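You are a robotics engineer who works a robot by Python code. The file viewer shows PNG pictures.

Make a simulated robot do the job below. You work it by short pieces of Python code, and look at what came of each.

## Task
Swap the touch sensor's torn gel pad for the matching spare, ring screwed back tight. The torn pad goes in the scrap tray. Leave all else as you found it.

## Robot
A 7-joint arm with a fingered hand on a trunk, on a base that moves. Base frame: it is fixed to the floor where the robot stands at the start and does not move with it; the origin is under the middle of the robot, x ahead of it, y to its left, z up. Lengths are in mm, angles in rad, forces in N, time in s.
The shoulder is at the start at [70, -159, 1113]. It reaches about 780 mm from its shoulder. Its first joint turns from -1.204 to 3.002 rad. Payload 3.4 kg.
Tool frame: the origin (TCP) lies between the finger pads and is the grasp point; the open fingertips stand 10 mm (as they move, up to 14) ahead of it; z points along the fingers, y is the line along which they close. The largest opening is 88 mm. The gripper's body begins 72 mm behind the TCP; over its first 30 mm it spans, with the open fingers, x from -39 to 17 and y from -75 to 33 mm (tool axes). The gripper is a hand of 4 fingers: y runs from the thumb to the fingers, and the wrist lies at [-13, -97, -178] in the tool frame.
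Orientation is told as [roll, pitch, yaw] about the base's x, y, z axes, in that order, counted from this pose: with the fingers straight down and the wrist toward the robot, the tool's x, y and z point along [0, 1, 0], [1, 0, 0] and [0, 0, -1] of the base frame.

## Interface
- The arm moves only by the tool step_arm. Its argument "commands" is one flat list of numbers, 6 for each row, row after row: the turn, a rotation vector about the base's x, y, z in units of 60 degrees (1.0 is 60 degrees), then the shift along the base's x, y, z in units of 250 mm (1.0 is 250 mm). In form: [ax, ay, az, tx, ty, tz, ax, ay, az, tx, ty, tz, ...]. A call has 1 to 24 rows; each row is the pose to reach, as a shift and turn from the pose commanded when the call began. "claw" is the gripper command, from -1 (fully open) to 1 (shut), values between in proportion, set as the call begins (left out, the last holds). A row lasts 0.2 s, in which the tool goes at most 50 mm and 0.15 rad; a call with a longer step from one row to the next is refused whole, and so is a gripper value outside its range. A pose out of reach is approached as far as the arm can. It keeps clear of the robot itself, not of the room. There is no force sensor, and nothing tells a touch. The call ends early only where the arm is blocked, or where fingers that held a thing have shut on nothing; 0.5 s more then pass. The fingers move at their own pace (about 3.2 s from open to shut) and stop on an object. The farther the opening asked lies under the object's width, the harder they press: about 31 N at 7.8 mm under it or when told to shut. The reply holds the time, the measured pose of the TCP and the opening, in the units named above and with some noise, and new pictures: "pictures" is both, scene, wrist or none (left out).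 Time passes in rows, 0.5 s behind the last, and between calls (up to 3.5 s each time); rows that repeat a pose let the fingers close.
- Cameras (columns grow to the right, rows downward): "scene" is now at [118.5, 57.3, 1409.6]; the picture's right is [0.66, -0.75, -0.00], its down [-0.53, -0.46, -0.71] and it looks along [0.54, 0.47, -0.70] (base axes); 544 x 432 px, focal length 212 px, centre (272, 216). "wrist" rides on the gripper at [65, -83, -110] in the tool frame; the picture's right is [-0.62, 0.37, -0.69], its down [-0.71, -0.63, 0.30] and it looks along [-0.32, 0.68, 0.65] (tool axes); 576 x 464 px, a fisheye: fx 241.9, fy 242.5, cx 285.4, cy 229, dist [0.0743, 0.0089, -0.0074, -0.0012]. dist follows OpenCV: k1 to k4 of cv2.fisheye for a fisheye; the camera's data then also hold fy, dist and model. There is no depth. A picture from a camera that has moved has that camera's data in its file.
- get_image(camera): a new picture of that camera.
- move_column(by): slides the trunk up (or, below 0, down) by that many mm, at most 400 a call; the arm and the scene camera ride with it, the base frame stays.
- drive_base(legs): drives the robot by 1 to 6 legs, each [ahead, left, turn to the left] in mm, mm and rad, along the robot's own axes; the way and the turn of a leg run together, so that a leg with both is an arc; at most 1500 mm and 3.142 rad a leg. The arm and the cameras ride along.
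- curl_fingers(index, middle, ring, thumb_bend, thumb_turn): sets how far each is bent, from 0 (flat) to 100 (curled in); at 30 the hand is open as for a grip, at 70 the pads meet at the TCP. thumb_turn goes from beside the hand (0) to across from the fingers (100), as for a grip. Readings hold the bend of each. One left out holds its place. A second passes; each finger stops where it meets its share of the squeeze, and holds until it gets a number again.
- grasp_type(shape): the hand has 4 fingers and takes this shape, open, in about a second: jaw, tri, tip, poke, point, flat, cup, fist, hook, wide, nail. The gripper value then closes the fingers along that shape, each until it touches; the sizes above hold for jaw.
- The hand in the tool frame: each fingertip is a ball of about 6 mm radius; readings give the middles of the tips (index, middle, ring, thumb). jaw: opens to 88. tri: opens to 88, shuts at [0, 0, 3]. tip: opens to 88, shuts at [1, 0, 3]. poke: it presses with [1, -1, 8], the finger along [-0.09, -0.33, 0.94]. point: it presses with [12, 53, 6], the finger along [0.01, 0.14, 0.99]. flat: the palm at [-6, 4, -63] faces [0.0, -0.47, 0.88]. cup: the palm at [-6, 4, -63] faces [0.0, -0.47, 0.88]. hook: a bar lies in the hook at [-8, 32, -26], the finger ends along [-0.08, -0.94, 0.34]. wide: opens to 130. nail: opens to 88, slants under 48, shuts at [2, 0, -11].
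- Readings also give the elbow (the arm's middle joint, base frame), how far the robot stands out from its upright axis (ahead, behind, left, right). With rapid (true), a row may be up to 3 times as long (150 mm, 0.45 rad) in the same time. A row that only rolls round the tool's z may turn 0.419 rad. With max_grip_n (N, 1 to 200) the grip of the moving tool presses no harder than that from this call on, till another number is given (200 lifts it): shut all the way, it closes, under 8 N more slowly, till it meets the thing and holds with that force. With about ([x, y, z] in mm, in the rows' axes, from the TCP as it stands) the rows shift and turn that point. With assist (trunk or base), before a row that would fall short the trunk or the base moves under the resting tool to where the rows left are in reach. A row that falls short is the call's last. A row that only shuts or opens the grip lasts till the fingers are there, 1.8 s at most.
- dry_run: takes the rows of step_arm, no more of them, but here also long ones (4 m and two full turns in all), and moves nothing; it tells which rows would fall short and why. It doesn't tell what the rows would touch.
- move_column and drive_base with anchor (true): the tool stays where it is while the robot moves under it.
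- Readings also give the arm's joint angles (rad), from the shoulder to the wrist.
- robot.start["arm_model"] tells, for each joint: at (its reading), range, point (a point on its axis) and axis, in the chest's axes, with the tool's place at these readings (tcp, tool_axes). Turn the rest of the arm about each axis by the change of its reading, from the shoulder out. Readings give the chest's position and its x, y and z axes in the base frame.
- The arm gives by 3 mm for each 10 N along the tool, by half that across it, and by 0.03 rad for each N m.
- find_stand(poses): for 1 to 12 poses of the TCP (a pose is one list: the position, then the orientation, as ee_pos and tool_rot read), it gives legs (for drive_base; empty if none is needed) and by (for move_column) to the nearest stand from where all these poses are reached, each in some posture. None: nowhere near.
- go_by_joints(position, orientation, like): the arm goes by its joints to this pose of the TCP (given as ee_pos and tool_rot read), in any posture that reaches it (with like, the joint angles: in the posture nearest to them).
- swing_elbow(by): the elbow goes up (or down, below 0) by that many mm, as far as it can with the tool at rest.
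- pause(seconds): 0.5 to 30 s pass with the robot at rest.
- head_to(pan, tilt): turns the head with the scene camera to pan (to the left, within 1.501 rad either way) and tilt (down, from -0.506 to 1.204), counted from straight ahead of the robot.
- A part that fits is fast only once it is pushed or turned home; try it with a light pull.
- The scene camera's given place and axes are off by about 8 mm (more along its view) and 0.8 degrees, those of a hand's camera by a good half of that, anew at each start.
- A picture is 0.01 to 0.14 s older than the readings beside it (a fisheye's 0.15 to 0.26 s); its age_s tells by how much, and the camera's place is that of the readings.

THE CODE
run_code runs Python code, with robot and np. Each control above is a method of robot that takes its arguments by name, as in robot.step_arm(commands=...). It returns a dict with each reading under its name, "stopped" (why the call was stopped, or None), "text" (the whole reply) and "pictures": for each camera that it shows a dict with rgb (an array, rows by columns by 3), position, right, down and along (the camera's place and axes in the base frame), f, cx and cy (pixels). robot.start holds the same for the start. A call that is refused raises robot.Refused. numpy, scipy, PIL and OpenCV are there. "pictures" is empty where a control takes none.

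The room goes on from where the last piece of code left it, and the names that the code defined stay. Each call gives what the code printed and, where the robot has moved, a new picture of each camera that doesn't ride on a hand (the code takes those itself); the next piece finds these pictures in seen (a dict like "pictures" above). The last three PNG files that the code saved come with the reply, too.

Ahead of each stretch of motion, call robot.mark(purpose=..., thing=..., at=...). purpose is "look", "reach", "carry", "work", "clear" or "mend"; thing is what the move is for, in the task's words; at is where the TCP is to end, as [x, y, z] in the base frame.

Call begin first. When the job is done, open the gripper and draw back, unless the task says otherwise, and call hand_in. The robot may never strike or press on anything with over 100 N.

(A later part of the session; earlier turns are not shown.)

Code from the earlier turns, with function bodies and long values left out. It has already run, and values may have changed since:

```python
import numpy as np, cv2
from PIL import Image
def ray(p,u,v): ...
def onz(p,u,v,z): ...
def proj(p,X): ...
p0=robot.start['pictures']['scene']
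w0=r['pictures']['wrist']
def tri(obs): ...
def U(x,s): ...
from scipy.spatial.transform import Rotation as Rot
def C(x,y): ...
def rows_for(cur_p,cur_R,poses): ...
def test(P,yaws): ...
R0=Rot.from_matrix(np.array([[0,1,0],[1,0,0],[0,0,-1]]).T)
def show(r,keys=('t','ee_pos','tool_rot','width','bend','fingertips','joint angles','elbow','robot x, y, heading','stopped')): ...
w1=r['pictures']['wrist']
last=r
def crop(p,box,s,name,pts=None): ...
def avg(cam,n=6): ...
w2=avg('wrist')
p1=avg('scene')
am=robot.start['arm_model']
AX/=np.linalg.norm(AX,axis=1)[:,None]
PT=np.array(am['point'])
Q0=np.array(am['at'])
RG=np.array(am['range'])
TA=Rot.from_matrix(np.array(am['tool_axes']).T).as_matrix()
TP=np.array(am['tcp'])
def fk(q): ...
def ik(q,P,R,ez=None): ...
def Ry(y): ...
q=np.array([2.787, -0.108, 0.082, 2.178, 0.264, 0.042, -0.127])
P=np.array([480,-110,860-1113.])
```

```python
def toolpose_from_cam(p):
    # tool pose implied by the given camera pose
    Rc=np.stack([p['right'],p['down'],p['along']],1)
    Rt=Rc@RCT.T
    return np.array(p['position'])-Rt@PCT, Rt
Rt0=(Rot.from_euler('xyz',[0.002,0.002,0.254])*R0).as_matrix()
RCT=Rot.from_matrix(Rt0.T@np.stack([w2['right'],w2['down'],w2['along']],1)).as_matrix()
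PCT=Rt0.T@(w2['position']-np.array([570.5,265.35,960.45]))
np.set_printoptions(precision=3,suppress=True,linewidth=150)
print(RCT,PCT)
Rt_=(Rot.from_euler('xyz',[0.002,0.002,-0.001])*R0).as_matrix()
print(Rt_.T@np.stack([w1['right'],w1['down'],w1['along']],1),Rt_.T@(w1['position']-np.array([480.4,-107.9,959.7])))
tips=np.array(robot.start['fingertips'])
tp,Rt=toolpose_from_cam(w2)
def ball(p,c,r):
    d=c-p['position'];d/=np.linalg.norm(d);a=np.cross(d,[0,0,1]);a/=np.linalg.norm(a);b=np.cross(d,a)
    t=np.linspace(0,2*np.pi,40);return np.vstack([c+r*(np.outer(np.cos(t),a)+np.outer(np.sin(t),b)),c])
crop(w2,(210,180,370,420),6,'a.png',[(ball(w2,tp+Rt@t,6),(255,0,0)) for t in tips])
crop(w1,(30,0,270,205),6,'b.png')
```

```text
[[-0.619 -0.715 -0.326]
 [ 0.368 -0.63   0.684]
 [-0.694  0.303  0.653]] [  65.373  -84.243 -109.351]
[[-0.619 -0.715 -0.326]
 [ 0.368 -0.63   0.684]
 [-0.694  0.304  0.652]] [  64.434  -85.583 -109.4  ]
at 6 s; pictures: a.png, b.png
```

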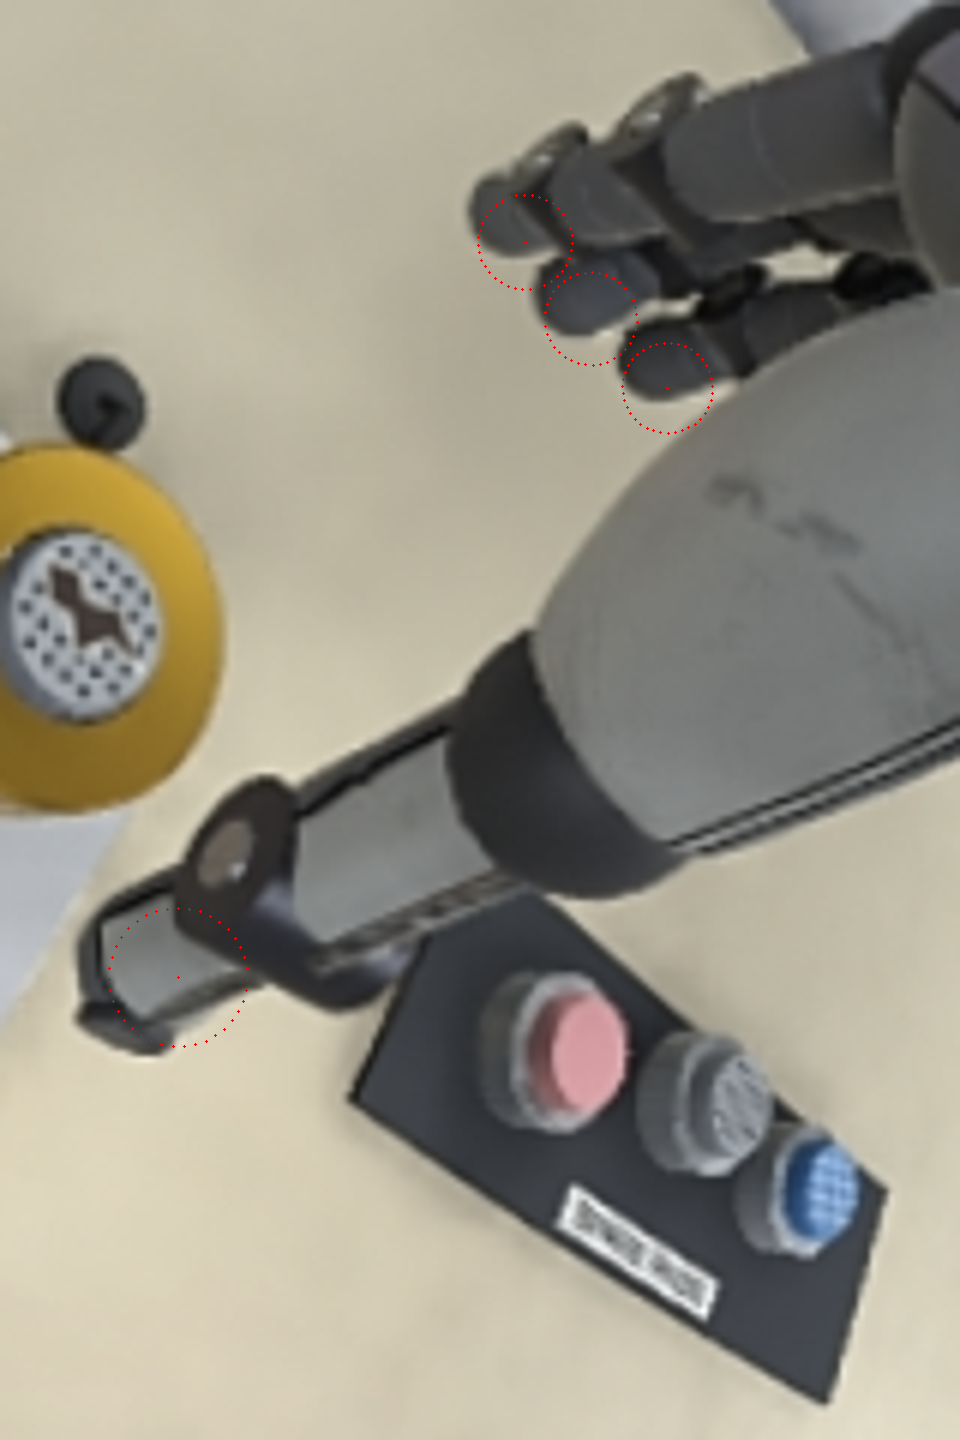

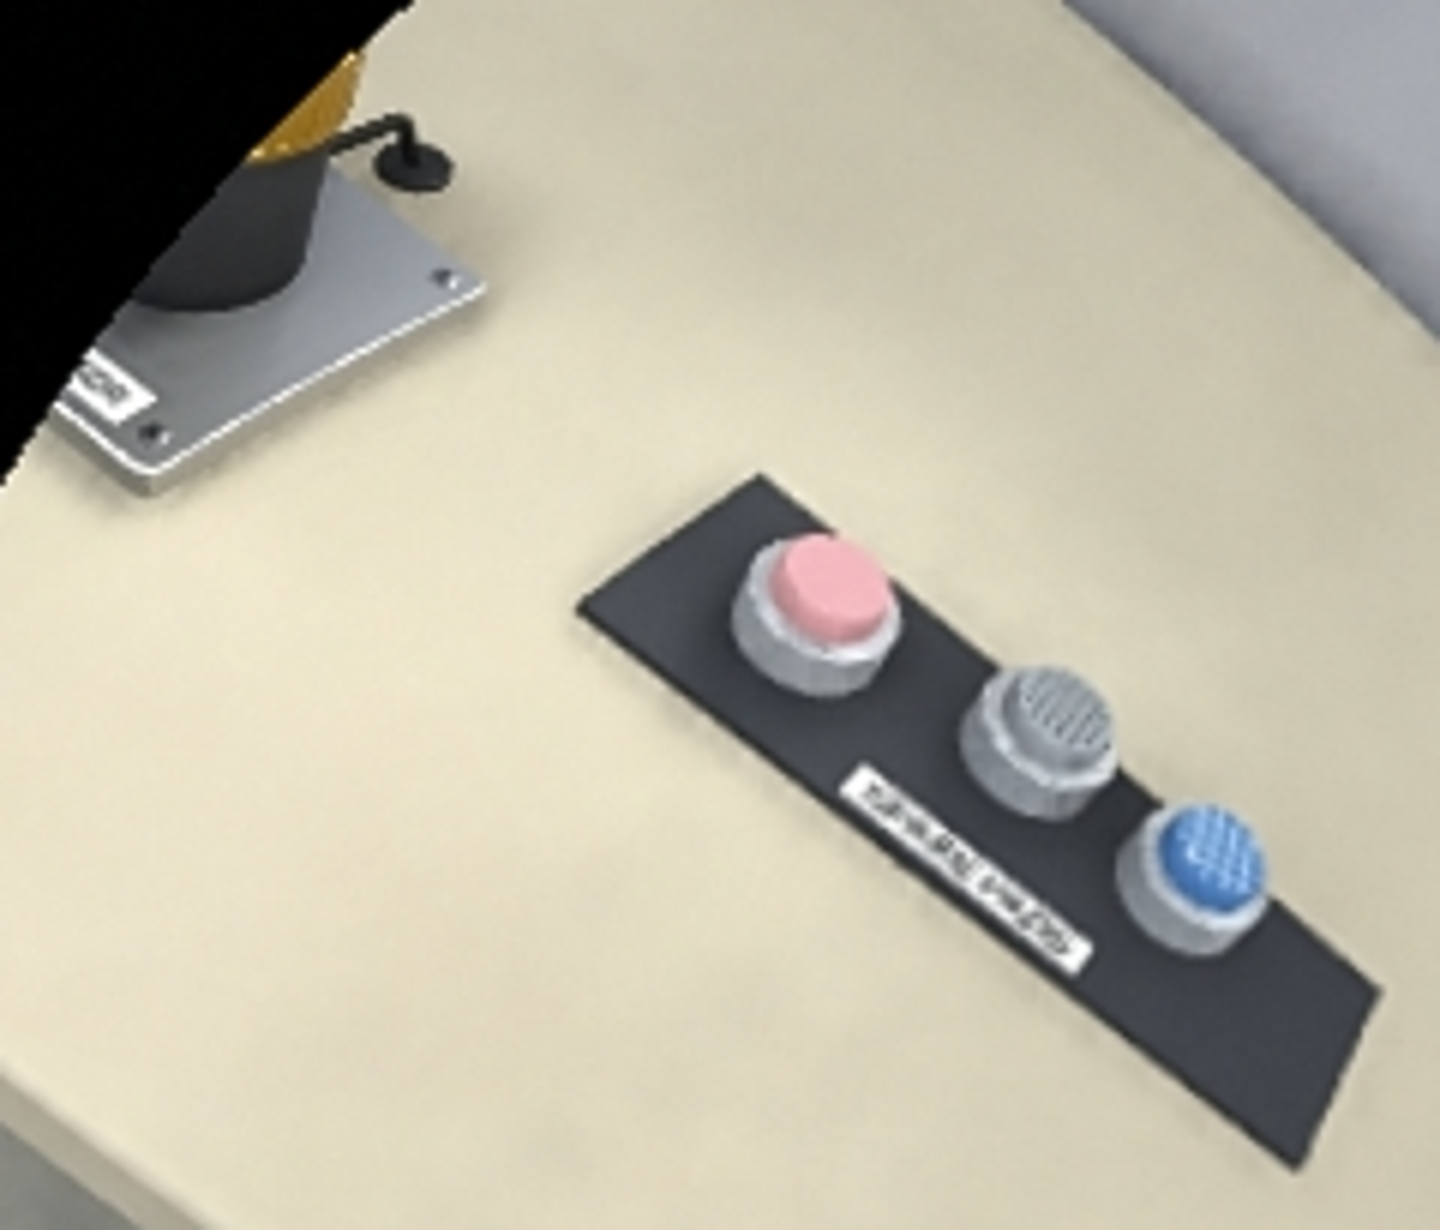

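```python
from scipy.optimize import least_squares
def cc(box,s,x,y): return (box[0]+U(x,s),box[1]+U(y,s))
V={'w0':(w0,'w',0),'w1':(w1,'w',0),'w2':(w2,'w',1),'p0':(p0,'s',0),'p1':(p1,'s',1)}
OBS=[]
def add(v,box,s,**k):
    for n,(x,y) in k.items(): OBS.append((v,n,*cc(box,s,x,y)))
add('w0',(30,5),6,mFR=(861,910),mBR=(1056,682),lTL=(255,346),lBL=(207,375),lTR=(561,579),lBR=(519,614),grey=(555,254),blue=(770,437))
add('w1',(30,0),6,mFL=(575,607),mBL=(760,473),mFR=(1298,1169),mBR=(1383,991),lTL=(862,765),lBL=(837,793),lTR=(1095,946),lBR=(1075,976),grey=(1065,708),pink=(836,577),blue=(1218,850),sFR=(153,434),sBR=(444,277),grom=(414,167))
add('w2',(210,180),6,mFL=(349,1098),mFR=(828,1404),mBR=(889,1190),lTL=(572,1186),lBL=(556,1224),lTR=(719,1282),lBR=(706,1319),pink=(588,1050),grey=(738,1105),blue=(832,1190))
add('w2',(110,220),7,sFL=(170,550),sFR=(636,924),sBL=(547,127),grom=(818,192),torn=(802,445))
add('p1',(230,170),8,mFL=(667,439),mBL=(607,305),mFR=(1136,338),mBR=(1052,214),pink=(737,321),grey=(850,273),blue=(963,253),sFL=(258,605),sFR=(484,558),sBL=(208,420),sBR=(418,378))
add('p0',(220,180),6,mFL=(785,488),mBL=(813,395),mFR=(1223,656),mBR=(1223,538),pink=(885,448),grey=(1000,467),blue=(1105,507),sFR=(603,471),sBR=(651,359),torn=(572,307))
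# fingertips seen in wrist picture
TIPOBS=[(tips[0],cc((210,180),6,514,213)),(tips[1],cc((210,180),6,580,292)),(tips[2],cc((210,180),6,661,358))]
def corr(p,kind,x,drv=1):
    a=x[0:6] if kind=='w' else x[6:12]
    Rc=np.stack([p['right'],p['down'],p['along']],1)
    pos=p['position']+Rc@a[:3]; Rc=Rc@Rot.from_rotvec(a[3:6]).as_matrix()
    if drv==0:
        Rz=Rot.from_euler('z',x[14]).as_matrix(); pos=Rz@pos+[x[12],x[13],0]; Rc=Rz@Rc
    q=dict(p);q.update(position=pos,right=Rc[:,0],down=Rc[:,1],along=Rc[:,2]);return q
def ba(tipw=1/1.5,verbose=True):
    names=sorted({o[1] for o in OBS}); vs=list(V)
    X0=[]
    for n in names:
        o=[o for o in OBS if o[1]==n][0]; X0.append(onz(V[o[0]][0],o[2],o[3],875 if n=='torn' else 803))
    nv=len(vs)
    def cams(x):
        out={}
        for i,v in enumerate(vs):
            q=corr(*V[v][:2],x,V[v][2]); e=x[15+6*i:21+6*i]
            Rr=Rot.from_rotvec(e[3:]).as_matrix()
            q['position']=q['position']+e[:3]
            for k in('right','down','along'):q[k]=Rr@q[k]
            out[v]=q
        return out
    def res(x):
        Pn=dict(zip(names,x[15+6*nv:].reshape(-1,3))); cs=cams(x); r=[]
        for v,n,u,w in OBS: r+=list((proj(cs[v],Pn[n])[0]-[u,w])/0.4)
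        r+=list(x[:15]/np.array([3,3,3,.006,.006,.006,5,5,8,.01,.01,.01,2,2,.003]))
        r+=list((x[15:15+6*nv].reshape(-1,6)/np.array([.4,.4,.4,.001,.001,.001])).ravel())
        for grp in (['mFL','mFR','mBL','mBR','lTL','lTR','lBL','lBR'],['sFL','sFR','sBL','sBR']):
            z=np.array([Pn[g][2] for g in grp]); r+=list((z-z.mean())/0.3)
        r+=list((np.mean([Pn[g] for g in ['sFL','sFR','sBL','sBR']],0)-Pn['torn'])[:2]/0.7)
        pt=dict(w2);pt.update(position=PCT,right=RCT[:,0],down=RCT[:,1],along=RCT[:,2]);pt=corr(pt,'w',x)
        for t,uv in TIPOBS: r+=list((proj(pt,t)[0]-uv)*tipw)
        return np.array(r)
    s=least_squares(res,np.r_[np.zeros(15+6*nv),np.ravel(X0)],loss='soft_l1',f_scale=2,x_scale='jac')
    x=s.x; Pn=dict(zip(names,x[15+6*nv:].reshape(-1,3)))
    sd=np.sqrt(np.diag(np.linalg.inv(s.jac.T@s.jac)))
    if verbose:
        print('cam',x[:15],'\nsd',sd[:15],'rms px',np.sqrt(np.mean(s.fun[:2*len(OBS)]**2))*0.4, 'tips',s.fun[-2*len(TIPOBS):]/tipw)
        for i,n in enumerate(names): print(n,Pn[n],sd[15+6*nv+3*i:18+6*nv+3*i])
    return x[:15],Pn,cams(x)
PCT=np.array([65,-84.7,-109.2])
XC,PN,CS=ba()
qs,_,_=ik(np.array([1.8,0.9,1.0,2,0,-0.5,-1]),P,Ry(0.5),40)
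for sg in (-1,1):
    qq=qs.copy()
    for i in range(31):
        qq,e,el=ik(qq,P,Ry(0.5+sg*i*0.1))
        if i%5==0: print(round(0.5+sg*i*0.1,1),qq,round(e,3),el)
```

```text
cam [ 2.228  2.561  0.941 -0.002 -0.005  0.007  0.179 -2.082 -6.701  0.008  0.005  0.009  0.77  -0.698  0.   ] 
sd [0.886 0.791 2.125 0.003 0.003 0.002 3.553 3.594 2.989 0.005 0.005 0.003 1.063 1.466 0.002] rms px 0.23299703134743022 tips [ 0.197 -0.011  0.336 -0.32  -0.125  0.254]
blue [687.676 -17.224 825.22 ] [2.336 1.704 2.083]
grey [678.193  34.419 825.102] [2.27  1.577 2.059]
grom [655.663 279.198 802.015] [2.413 1.099 2.418]
lBL [624.238  50.107 803.637] [2.083 1.495 2.075]
lBR [641.541 -18.499 803.644] [2.158 1.657 2.085]
lTL [634.819  52.825 803.798] [2.122 1.507 2.077]
lTR [652.388 -15.608 803.757] [2.199 1.665 2.087]
mBL [675.709 139.837 803.61 ] [2.399 1.507 2.095]
mBR [726.768 -74.11  803.652] [2.524 1.919 2.099]
mFL [603.234 122.456 803.398] [2.07  1.33  2.094]
mFR [654.547 -91.515 803.449] [2.25  1.876 2.096]
pink [648.839  90.129 825.081] [2.238 1.439 2.147]
sBL [611.611 315.888 808.087] [2.218 1.006 2.236]
sBR [633.565 227.288 808.071] [2.354 1.326 2.23 ]
sFL [521.775 293.602 808.115] [1.888 0.937 2.236]
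sFR [543.441 204.9   808.146] [1.92  1.082 2.201]
torn [578.387 261.374 880.652] [2.115 0.996 2.415]
0.5 [ 1.903  1.002  0.923  2.074 -2.098 -0.652  0.846] 0.0 [ 235.297 -380.978   40.   ]
0.0 [ 1.821  0.915  1.022  2.141 -2.33  -1.049  1.51 ] 0.0 [ 256.702 -364.468   33.496]
-0.5 [ 1.765  0.75   1.096  2.08  -2.246 -1.413  1.974] 0.0 [ 289.332 -329.785   30.878]
-1.0 [ 1.7    0.597  1.178  1.913 -2.045 -1.683  2.351] 0.0 [ 314.652 -292.944   21.791]
-1.5 [ 1.629  0.484  1.26   1.684 -1.828 -1.867  2.687] 0.0 [ 329.379 -263.768    7.293]
-2.0 [ 1.553  0.416  1.354  1.439 -1.634 -1.987  3.002] 0.014 [ 336.095 -245.128  -10.154]
-2.5 [ 2.019 -0.04   0.346  1.228 -0.504 -1.49   3.002] 0.0 [ 332.143 -136.727   97.47 ]
0.5 [ 1.903  1.002  0.923  2.074 -2.098 -0.652  0.846] 0.0 [ 235.297 -380.978   40.   ]
1.0 [ 1.881  0.999  0.941  1.902 -1.338 -0.541 -0.288] 0.0 [ 236.793 -380.371   36.993]
1.5 [ 1.69   0.939  1.172  1.671 -0.934 -0.869 -1.089] 0.0 [ 255.485 -367.856   12.036]
2.0 [ 1.614  0.783  1.26   1.426 -0.822 -1.235 -1.581] 0.0 [ 286.742 -335.664    1.492]
2.5 [ 1.589  0.604  1.276  1.219 -0.849 -1.554 -1.989] 0.0 [ 315.013 -293.925   -2.896]
3.0 [ 1.593  0.453  1.252  1.11  -0.966 -1.777 -2.382] 0.0 [ 332.568 -255.776   -2.356]
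3.5 [ 1.621  0.369  1.207  1.147 -1.14  -1.879 -2.757] 0.0 [ 339.801 -233.521    4.277]
at 6 s; pictures: none, as the robot has not moved
```

```python
def circ(c,r,z,n=90):
    t=np.linspace(0,2*np.pi,n,endpoint=False);return np.stack([c[0]+r*np.cos(t),c[1]+r*np.sin(t),np.full(n,z)],1)
S=np.array([578.3,261.3])
RED,GRN,BLU,CY=(255,0,0),(0,255,0),(0,0,255),(0,255,255)
ov=[(circ(S,14,880.6),RED),(circ(S,15,876),GRN),(circ(S,29,874),BLU),(circ(S,29,853),CY),(circ(S,25,807.5),RED)]
crop(CS['w2'],(160,235,260,330),10,'a.png',ov)
crop(CS['w1'],(30,0,130,90),10,'b.png',ov)
G=PN['grey']
crop(CS['w0'],(90,28,185,115),10,'c.png',[(circ(G,12,825.1,50),RED),(circ(G,14.5,818,50),GRN),(circ(G,20,818,50),BLU),(circ(G,20,803.6,50),CY)])
```

```text
at 6 s; pictures: a.png, b.png, c.png
```

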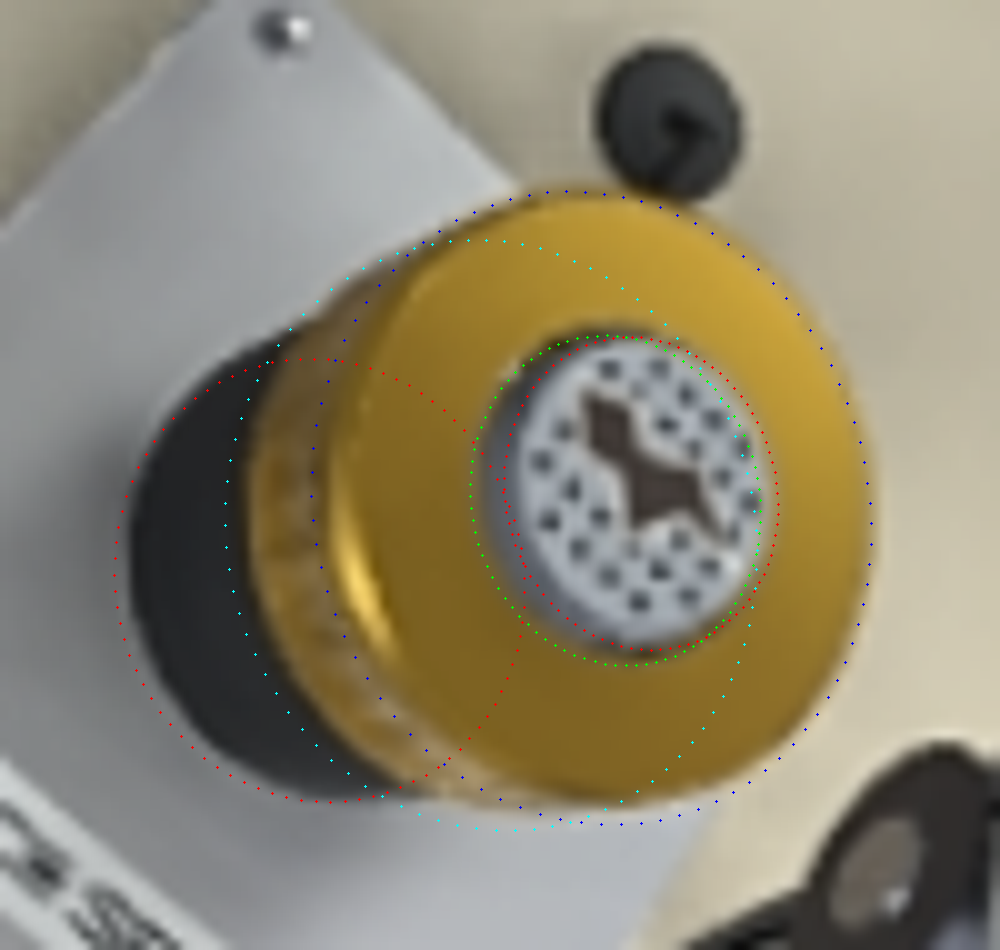

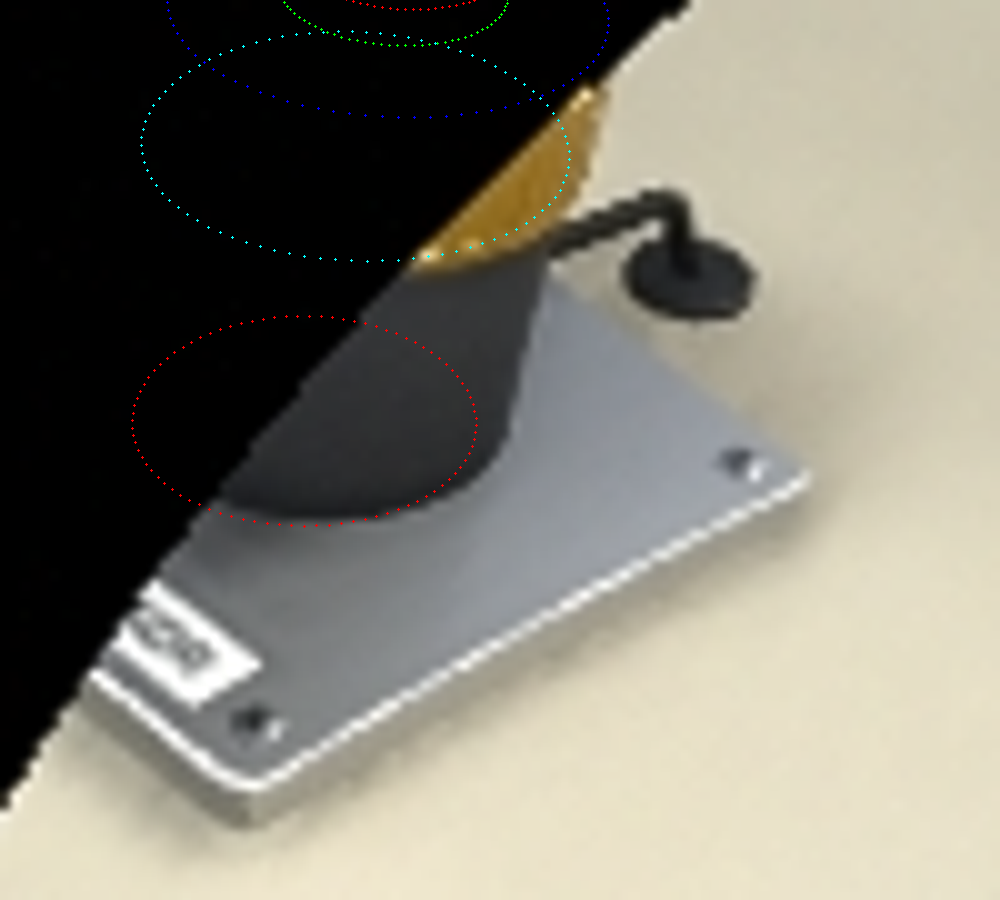

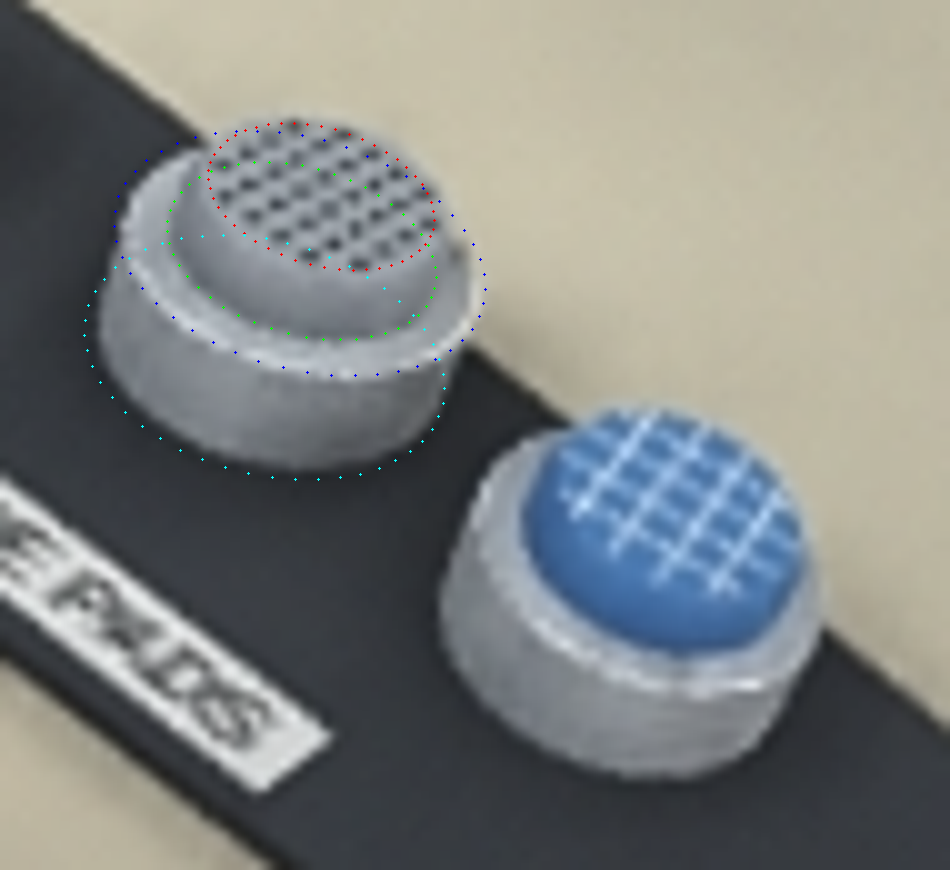

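```python
def ba(tipw=1/1.5,verbose=True):
    names=sorted({o[1] for o in OBS}); vs=list(V)
    X0=[]
    for n in names:
        o=[o for o in OBS if o[1]==n][0]; X0.append(PN[n] if n in PN else onz(V[o[0]][0],o[2],o[3],803))
    nv=len(vs)
    def cams(x):
        out={}
        for i,v in enumerate(vs):
            q=corr(*V[v][:2],x,V[v][2]); e=x[15+6*i:21+6*i]
            Rr=Rot.from_rotvec(e[3:]).as_matrix()
            q['position']=q['position']+e[:3]
            for k in('right','down','along'):q[k]=Rr@q[k]
            out[v]=q
        return out
    byv={v:[o for o in OBS if o[0]==v] for v in vs}
    def res(x):
        Pn=dict(zip(names,x[15+6*nv:].reshape(-1,3))); cs=cams(x); r=[]
        for v in vs:
            if byv[v]: r+=list(((proj(cs[v],[Pn[o[1]] for o in byv[v]])-[o[2:] for o in byv[v]])/0.35).ravel())
        r+=list(x[:15]/np.array([3,3,3,.006,.006,.006,5,5,8,.01,.01,.01,2,2,.003]))
        r+=list((x[15:15+6*nv].reshape(-1,6)/np.array([.5,.5,.5,.0015,.0015,.0015])).ravel())
        for grp in (['mFL','mFR','mBL','mBR','lTL','lTR','lBL','lBR'],['sFL','sFR','sBL','sBR']):
            z=np.array([Pn[g][2] for g in grp]); r+=list((z-z.mean())/0.3)
        pt=dict(w2);pt.update(position=PCT,right=RCT[:,0],down=RCT[:,1],along=RCT[:,2]);pt=corr(pt,'w',x)
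        for t,uv in TIPOBS: r+=list((proj(pt,t)[0]-uv)*tipw)
        return np.array(r)
    s=least_squares(res,np.r_[np.zeros(15+6*nv),np.ravel(X0)],loss='soft_l1',f_scale=2,x_scale='jac')
    x=s.x; Pn=dict(zip(names,x[15+6*nv:].reshape(-1,3)))
    sd=np.sqrt(np.diag(np.linalg.pinv(s.jac.T@s.jac)))
    if verbose:
        print('cam',x[:15],'\nsd',sd[:15],'rms px',np.sqrt(np.mean(s.fun[:2*len(OBS)]**2))*0.35, 'tips',s.fun[-2*len(TIPOBS):]/tipw)
        for i,n in enumerate(names): print(n,Pn[n],sd[15+6*nv+3*i:18+6*nv+3*i])
        for i,v in enumerate(vs): print(v,x[15+6*i:21+6*i])
    return x[:15],Pn,cams(x)
XC,PN,CS=ba(verbose=False); print(PN['torn'],PN['sFL'])
def cdist(p,uv,c,r,z):
    return np.linalg.norm(onz(p,*uv,z)[:2]-c)-r
A=lambda *l:[('w2',cc((160,235),10,*q)) for q in l]
B=lambda *l:[('w1',cc((30,0),10,*q)) for q in l]
body=A((128,560),(150,450),(205,385),(150,670),(210,750),(300,796))+B((240,508),(320,520),(400,512),(460,490),(500,455))
rb=A((247,500),(258,400),(265,610),(320,720),(400,785),(310,318))+B((420,270),(480,262),(540,240),(578,205))
def f(x):
    c=x[:2]
    return [cdist(CS[v],uv,c,x[2],807.3) for v,uv in body]+[cdist(CS[v],uv,c,x[3],x[4]) for v,uv in rb]+list(onz(CS['w2'],*cc((110,220),7,802,445),x[5])[:2]-c)
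s=least_squares(f,[580,261,25,29,853,880]);print(s.x,s.fun)
```

```text
[580.235 260.848 876.743] [520.741 293.538 808.83 ]
[580.743 261.182  25.947  29.14  850.949 876.214] [ 0.091  0.28  -0.183  0.726  1.022  1.022 -1.134 -1.497 -1.1   -0.117  0.891 -0.511  0.098 -0.472  0.325  0.394 -0.419 -0.237  0.115  0.403  0.305
 -0.185 -0.459]
at 6 s; pictures: none, as the robot has not moved
```

```python
cmdP=toolpose_from_cam(w2)[0].copy(); cmdR=Rot.from_euler('xyz',[0.002,0.002,0.254]); cmdY=0.254
print(cmdP)
def RZ(y): return Rot.from_euler('z',y)
def mk(poses):
    return [float(a) for a in rows_for(cmdP,cmdR,[(P,RZ(y)) for P,y in poses])]
def go(poses,quiet=False,**kw):
    global cmdP,cmdR,cmdY,last
    # rotation vectors kept continuous beyond half a turn
    cmd=mk(poses)
    for i,(P,y) in enumerate(poses):
        if abs(y-cmdY)>3.0: cmd[6*i:6*i+3]=[0,0,float((y-cmdY)/np.radians(60))]
    if kw.pop('dry',False): return robot.dry_run(commands=cmd)
    r=robot.step_arm(commands=cmd,**kw); last=r
    cmdP=np.array(poses[-1][0],float); cmdY=poses[-1][1]; cmdR=RZ(cmdY)
    if not quiet: show(r)
    if r['stopped']: print('STOPPED',r['text'])
    return r
def line(P,y=None,n=None,frm=None,vs=35,ws=0.14):
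    P0,y0=frm if frm else (cmdP,cmdY); P0=np.array(P0,float); P=np.array(P,float)
    if y is None:y=y0
    if n is None:n=int(max(1,np.ceil(np.linalg.norm(P-P0)/vs),np.ceil(abs(y-y0)/ws)))
    return [(P0+(P-P0)*i/n,y0+(y-y0)*i/n) for i in range(1,n+1)]
robot.mark(purpose='reach',thing='ring of the touch sensor',at=[581,261,867])
r=robot.grasp_type(shape='tri'); show(r)
r=go(line([581,262,905],-0.3))
w3=avg('wrist'); print(toolpose_from_cam(w3)[0])
Image.fromarray(w3['rgb']).resize((1152,928),Image.LANCZOS).save('w.png')
q3=corr(w3,'w',XC)
S=np.array([580.7,261.2])
crop(q3,(110,170,310,370),6,'a.png',[(circ(S,13,877),RED),(circ(S,29.1,871),BLU),(circ(S,29.1,851),CY),(circ(S,26,807.5),RED),(np.array(list(PN.values())),GRN)])
```

```text
[570.85  265.829 960.596]
t: 7.1 | ee_pos: [570.5, 265.1, 960.5] | tool_rot: [0.002, 0.002, 0.254] | width: 86.1 | bend: [31.0, 30.0, 92.0, 30.0, 97.0] | fingertips: [[7.0, 48.9, 1.5], [-6.5, 50.1, 3.4], [-21.7, -6.4, -41.8], [0.0, -49.9, 1.6]] | joint angles: [2.787, -0.108, 0.082, 2.178, 0.264, 0.042, -0.127] | elbow: [296.4, 175.6, 1364.8] | robot x, y, heading: [79.2, 250.2, 0.252] | stopped: None
t: 9.5 | ee_pos: [577.2, 262.0, 904.0] | tool_rot: [0.0, -0.003, -0.299] | width: 86.1 | bend: [31.0, 30.0, 95.0, 30.0, 97.0] | fingertips: [[7.0, 48.9, 1.5], [-6.5, 50.1, 3.4], [-21.3, -5.4, -45.9], [0.0, -49.9, 1.6]] | joint angles: [2.552, -0.079, 0.248, 2.079, 1.518, 0.513, -0.862] | elbow: [350.4, 187.0, 1328.6] | robot x, y, heading: [79.2, 250.3, 0.252] | stopped: None
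[577.241 261.893 904.931]
at 10 s; pictures: scene, w.png, a.png
```

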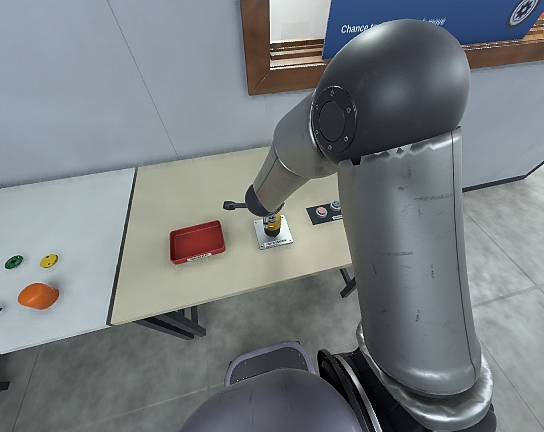

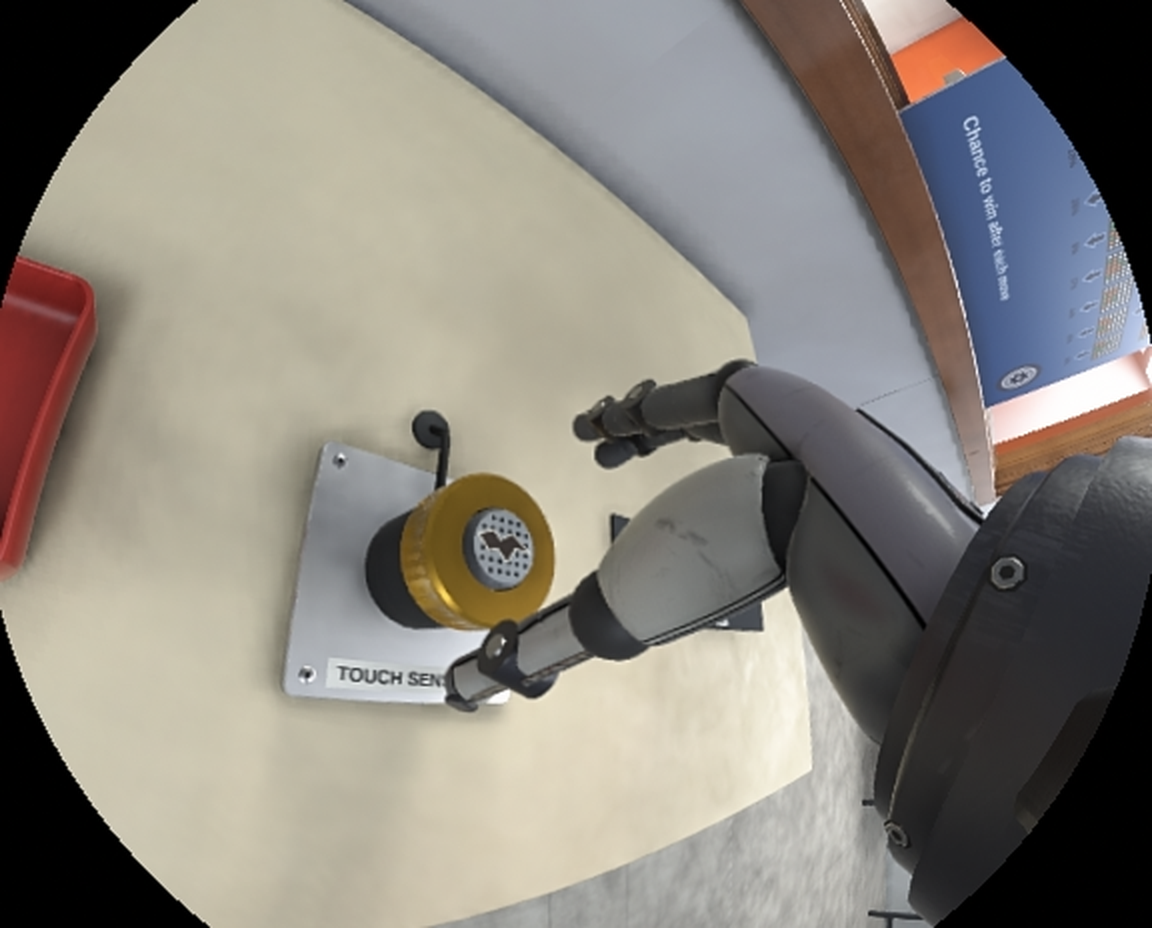

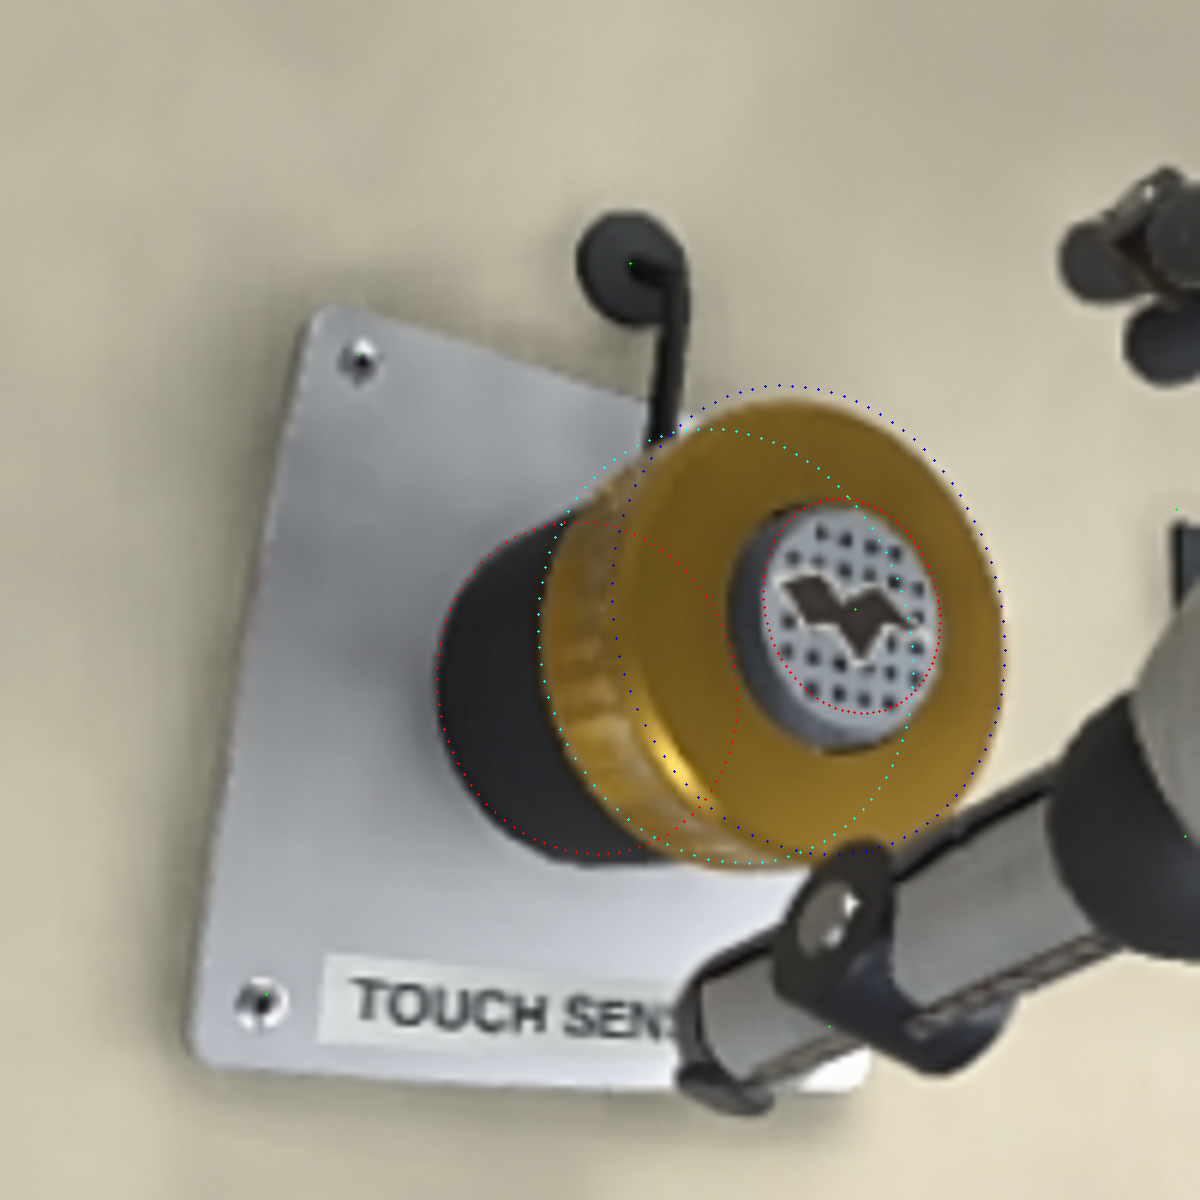

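```python
V['w3']=(w3,'w',1)
add('w3',(110,170),6,sBL=(360,361),sFL=(261,1003),grom=(630,268),torn=(854,618),mBL=(1172,520))
add('w3',(0,0),2,mFR=(764,631))
XC,PN,CS=ba()
for i in range(3):
    p=robot.get_image(camera='wrist')['pictures']['wrist']; print(p['position'],p['along'])
print(go(line([581,261,867],n=1)+line([581,261,867],2.85,n=23,frm=([581,261,867],-0.3)),dry=True)['text'])
```

```text
cam [ 2.479  2.379 -0.179 -0.002 -0.008  0.005  0.297 -1.03  -5.947  0.008  0.004  0.009  0.777 -0.421  0.   ] 
sd [0.85  0.762 1.607 0.003 0.003 0.002 3.469 3.429 3.05  0.005 0.005 0.003 1.184 1.44  0.002] rms px 0.21921859208088917 tips [ 0.466  0.312  0.52  -0.053 -0.029  0.481]
blue [685.968 -16.31  825.844] [1.613 1.51  1.593]
grey [676.421  35.232 825.74 ] [1.531 1.407 1.574]
grom [653.812 279.655 802.731] [1.495 1.033 1.769]
lBL [622.506  50.824 804.401] [1.393 1.34  1.554]
lBR [639.898 -17.667 804.401] [1.484 1.469 1.563]
lTL [633.037  53.541 804.588] [1.417 1.351 1.559]
lTR [650.693 -14.768 804.534] [1.509 1.477 1.568]
mBL [673.058 140.392 804.298] [1.488 1.266 1.566]
mBR [724.892 -73.021 804.379] [1.78  1.69  1.583]
mFL [601.503 122.985 804.101] [1.364 1.217 1.572]
mFR [652.849 -90.601 804.251] [1.609 1.641 1.581]
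pink [647.117  90.781 825.713] [1.481 1.291 1.624]
sBL [609.399 315.875 809.407] [1.385 0.972 1.635]
sBR [630.853 226.973 809.389] [1.562 1.273 1.631]
sFL [519.805 293.946 809.387] [1.227 0.962 1.624]
sFR [541.56  205.19  809.367] [1.256 1.05  1.603]
torn [579.463 261.11  877.121] [1.227 0.984 1.617]
w0 [ 0.16   0.295  0.094  0.    -0.001  0.001]
w1 [-0.214 -0.336 -0.127 -0.     0.001 -0.001]
w2 [-0.239  0.029 -0.077  0.001  0.001 -0.001]
p0 [ 0.1    0.01  -0.015  0.    -0.     0.   ]
p1 [-0.082  0.055  0.053  0.     0.    -0.   ]
w3 [ 0.277 -0.058  0.072 -0.    -0.001  0.002]
[ 515.1  348.5 1014.3] [ 0.559 -0.51  -0.653]
[ 515.1  348.5 1014.3] [ 0.559 -0.51  -0.653]
[ 515.1  348.5 1014.3] [ 0.559 -0.51  -0.653]
every row is in reach
fingertips at the last pose, as now bent (base frame): [[530.0, 268.0, 865.0], [533.0, 281.0, 864.0], [591.0, 278.0, 913.0], [627.0, 246.0, 866.0]]
at 10 s; pictures: scene
```

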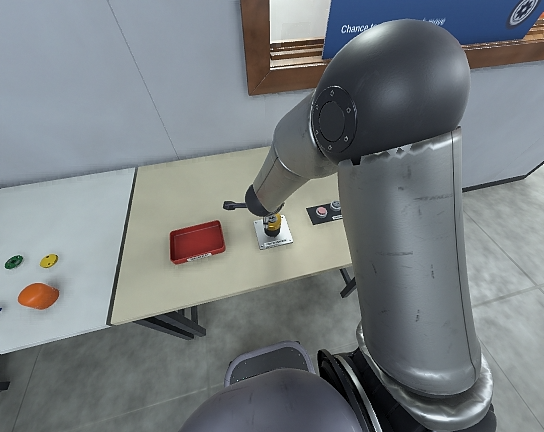

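```python
def sync(n=10):
    rng=np.random.default_rng(0);E=[]
    T=np.array(last['fingertips'])
    for i in range(n):
        Pq=cmdP+rng.uniform(-1,1,3)
        d=go([(Pq,cmdY)],dry=True)
        F=np.array(eval(d['text'].split('(base frame):')[1].strip().split('\n')[0]))
        E.append((F-(Pq+T@Ry(cmdY).T)))
    return np.mean(E,0)
e=sync(); print(e)
cmdP=cmdP+e.mean(0)
S=np.array([579.5,261.1])
r=go(line([*S,866.5],n=3),claw=-0.75)
r=go(line([*S,866.5],n=3),claw=1)
w4=avg('wrist',3); print(toolpose_from_cam(w4)[0])
def ringov(S,dz=0): return [(circ(S,13,877),RED),(circ(S,29.1,871+dz),BLU),(circ(S,29.1,851+dz),CY),(circ(S,26,808.5),RED),(np.array(list(PN.values())),GRN)]
crop(corr(w4,'w',XC),(130,170,350,380),5,'a.png',ringov(S))
```

```text
[[-2.034 -0.874 -0.619]
 [-2.491 -1.522  0.281]
 [-2.796 -0.485 -0.019]
 [-2.378 -0.984  0.481]]
t: 10.8 | ee_pos: [579.2, 261.9, 866.4] | tool_rot: [0.0, -0.003, -0.294] | width: 76.2 | bend: [35.0, 35.0, 95.0, 36.0, 98.0] | fingertips: [[7.1, 44.1, 2.5], [-6.7, 44.1, 2.8], [-21.3, -5.4, -45.9], [-0.2, -44.3, 1.7]] | joint angles: [2.429, -0.11, 0.222, 2.046, 1.344, 0.511, -0.668] | elbow: [372.8, 201.5, 1305.0] | robot x, y, heading: [79.2, 250.3, 0.252] | stopped: None
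t: 13.4 | ee_pos: [579.6, 261.8, 866.6] | tool_rot: [0.0, -0.001, -0.292] | width: 42.1 | bend: [46.0, 45.0, 100.0, 55.0, 100.0] | fingertips: [[8.0, 32.1, 3.9], [-8.0, 33.5, 3.8], [-21.0, -5.6, -54.5], [-0.3, -30.7, 3.1]] | joint angles: [2.431, -0.108, 0.222, 2.047, 1.34, 0.51, -0.668] | elbow: [373.1, 200.1, 1306.4] | robot x, y, heading: [79.2, 250.3, 0.254] | stopped: None
[580.182 262.714 864.938]
at 13 s; pictures: scene, a.png
```

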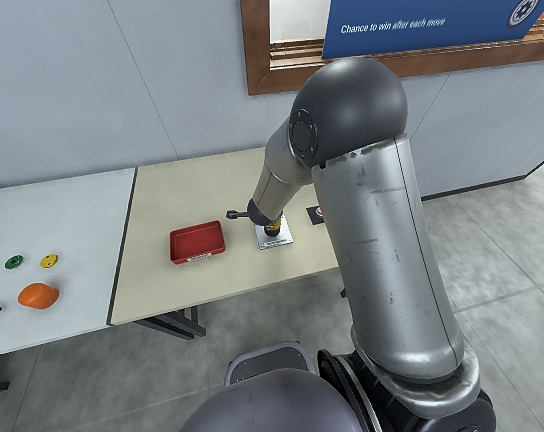

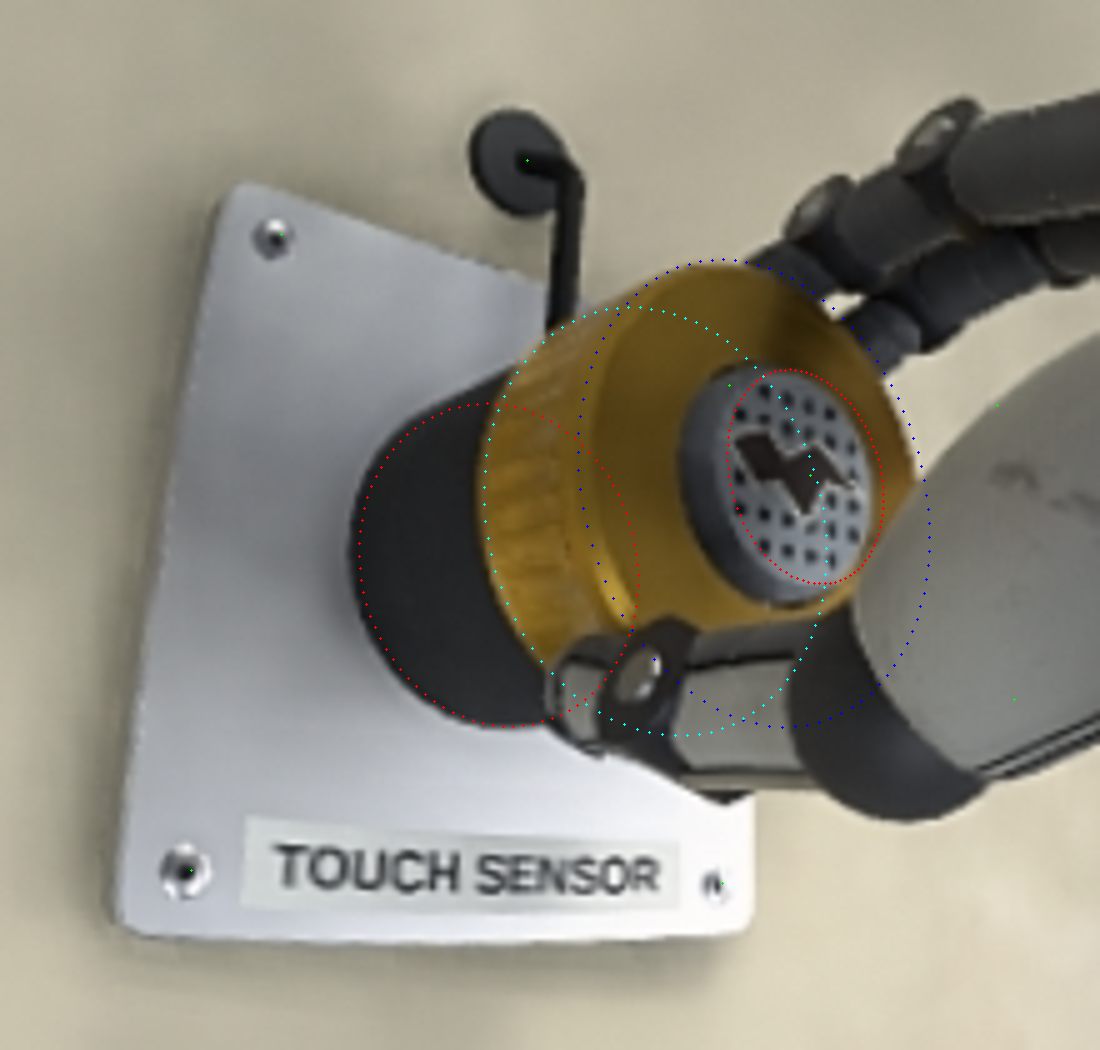

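```python
robot.mark(purpose='work',thing='ring of the touch sensor',at=[*map(float,S),868])
r=go(line([*S,867.7],2.85,n=22))
w5=avg('wrist',3); print(toolpose_from_cam(w5)[0])
crop(corr(w5,'w',XC),(130,170,350,380),5,'a.png',ringov(S))
Image.fromarray(w5['rgb']).resize((1152,928),Image.LANCZOS).save('w.png')
```

```text
t: 18.4 | ee_pos: [581.9, 257.2, 867.7] | tool_rot: [0.001, 0.004, 2.85] | width: 41.3 | bend: [47.0, 47.0, 100.0, 55.0, 99.0] | fingertips: [[8.4, 30.7, 2.3], [-7.1, 31.8, 2.4], [-22.0, -2.6, -54.9], [1.7, -31.8, 3.4]] | joint angles: [1.874, 0.398, 0.703, 1.143, -0.408, -1.473, -2.306] | elbow: [458.7, 89.8, 1170.1] | robot x, y, heading: [79.2, 250.2, 0.252] | stopped: None
[578.164 258.921 865.85 ]
at 18 s; pictures: scene, a.png, w.png
```

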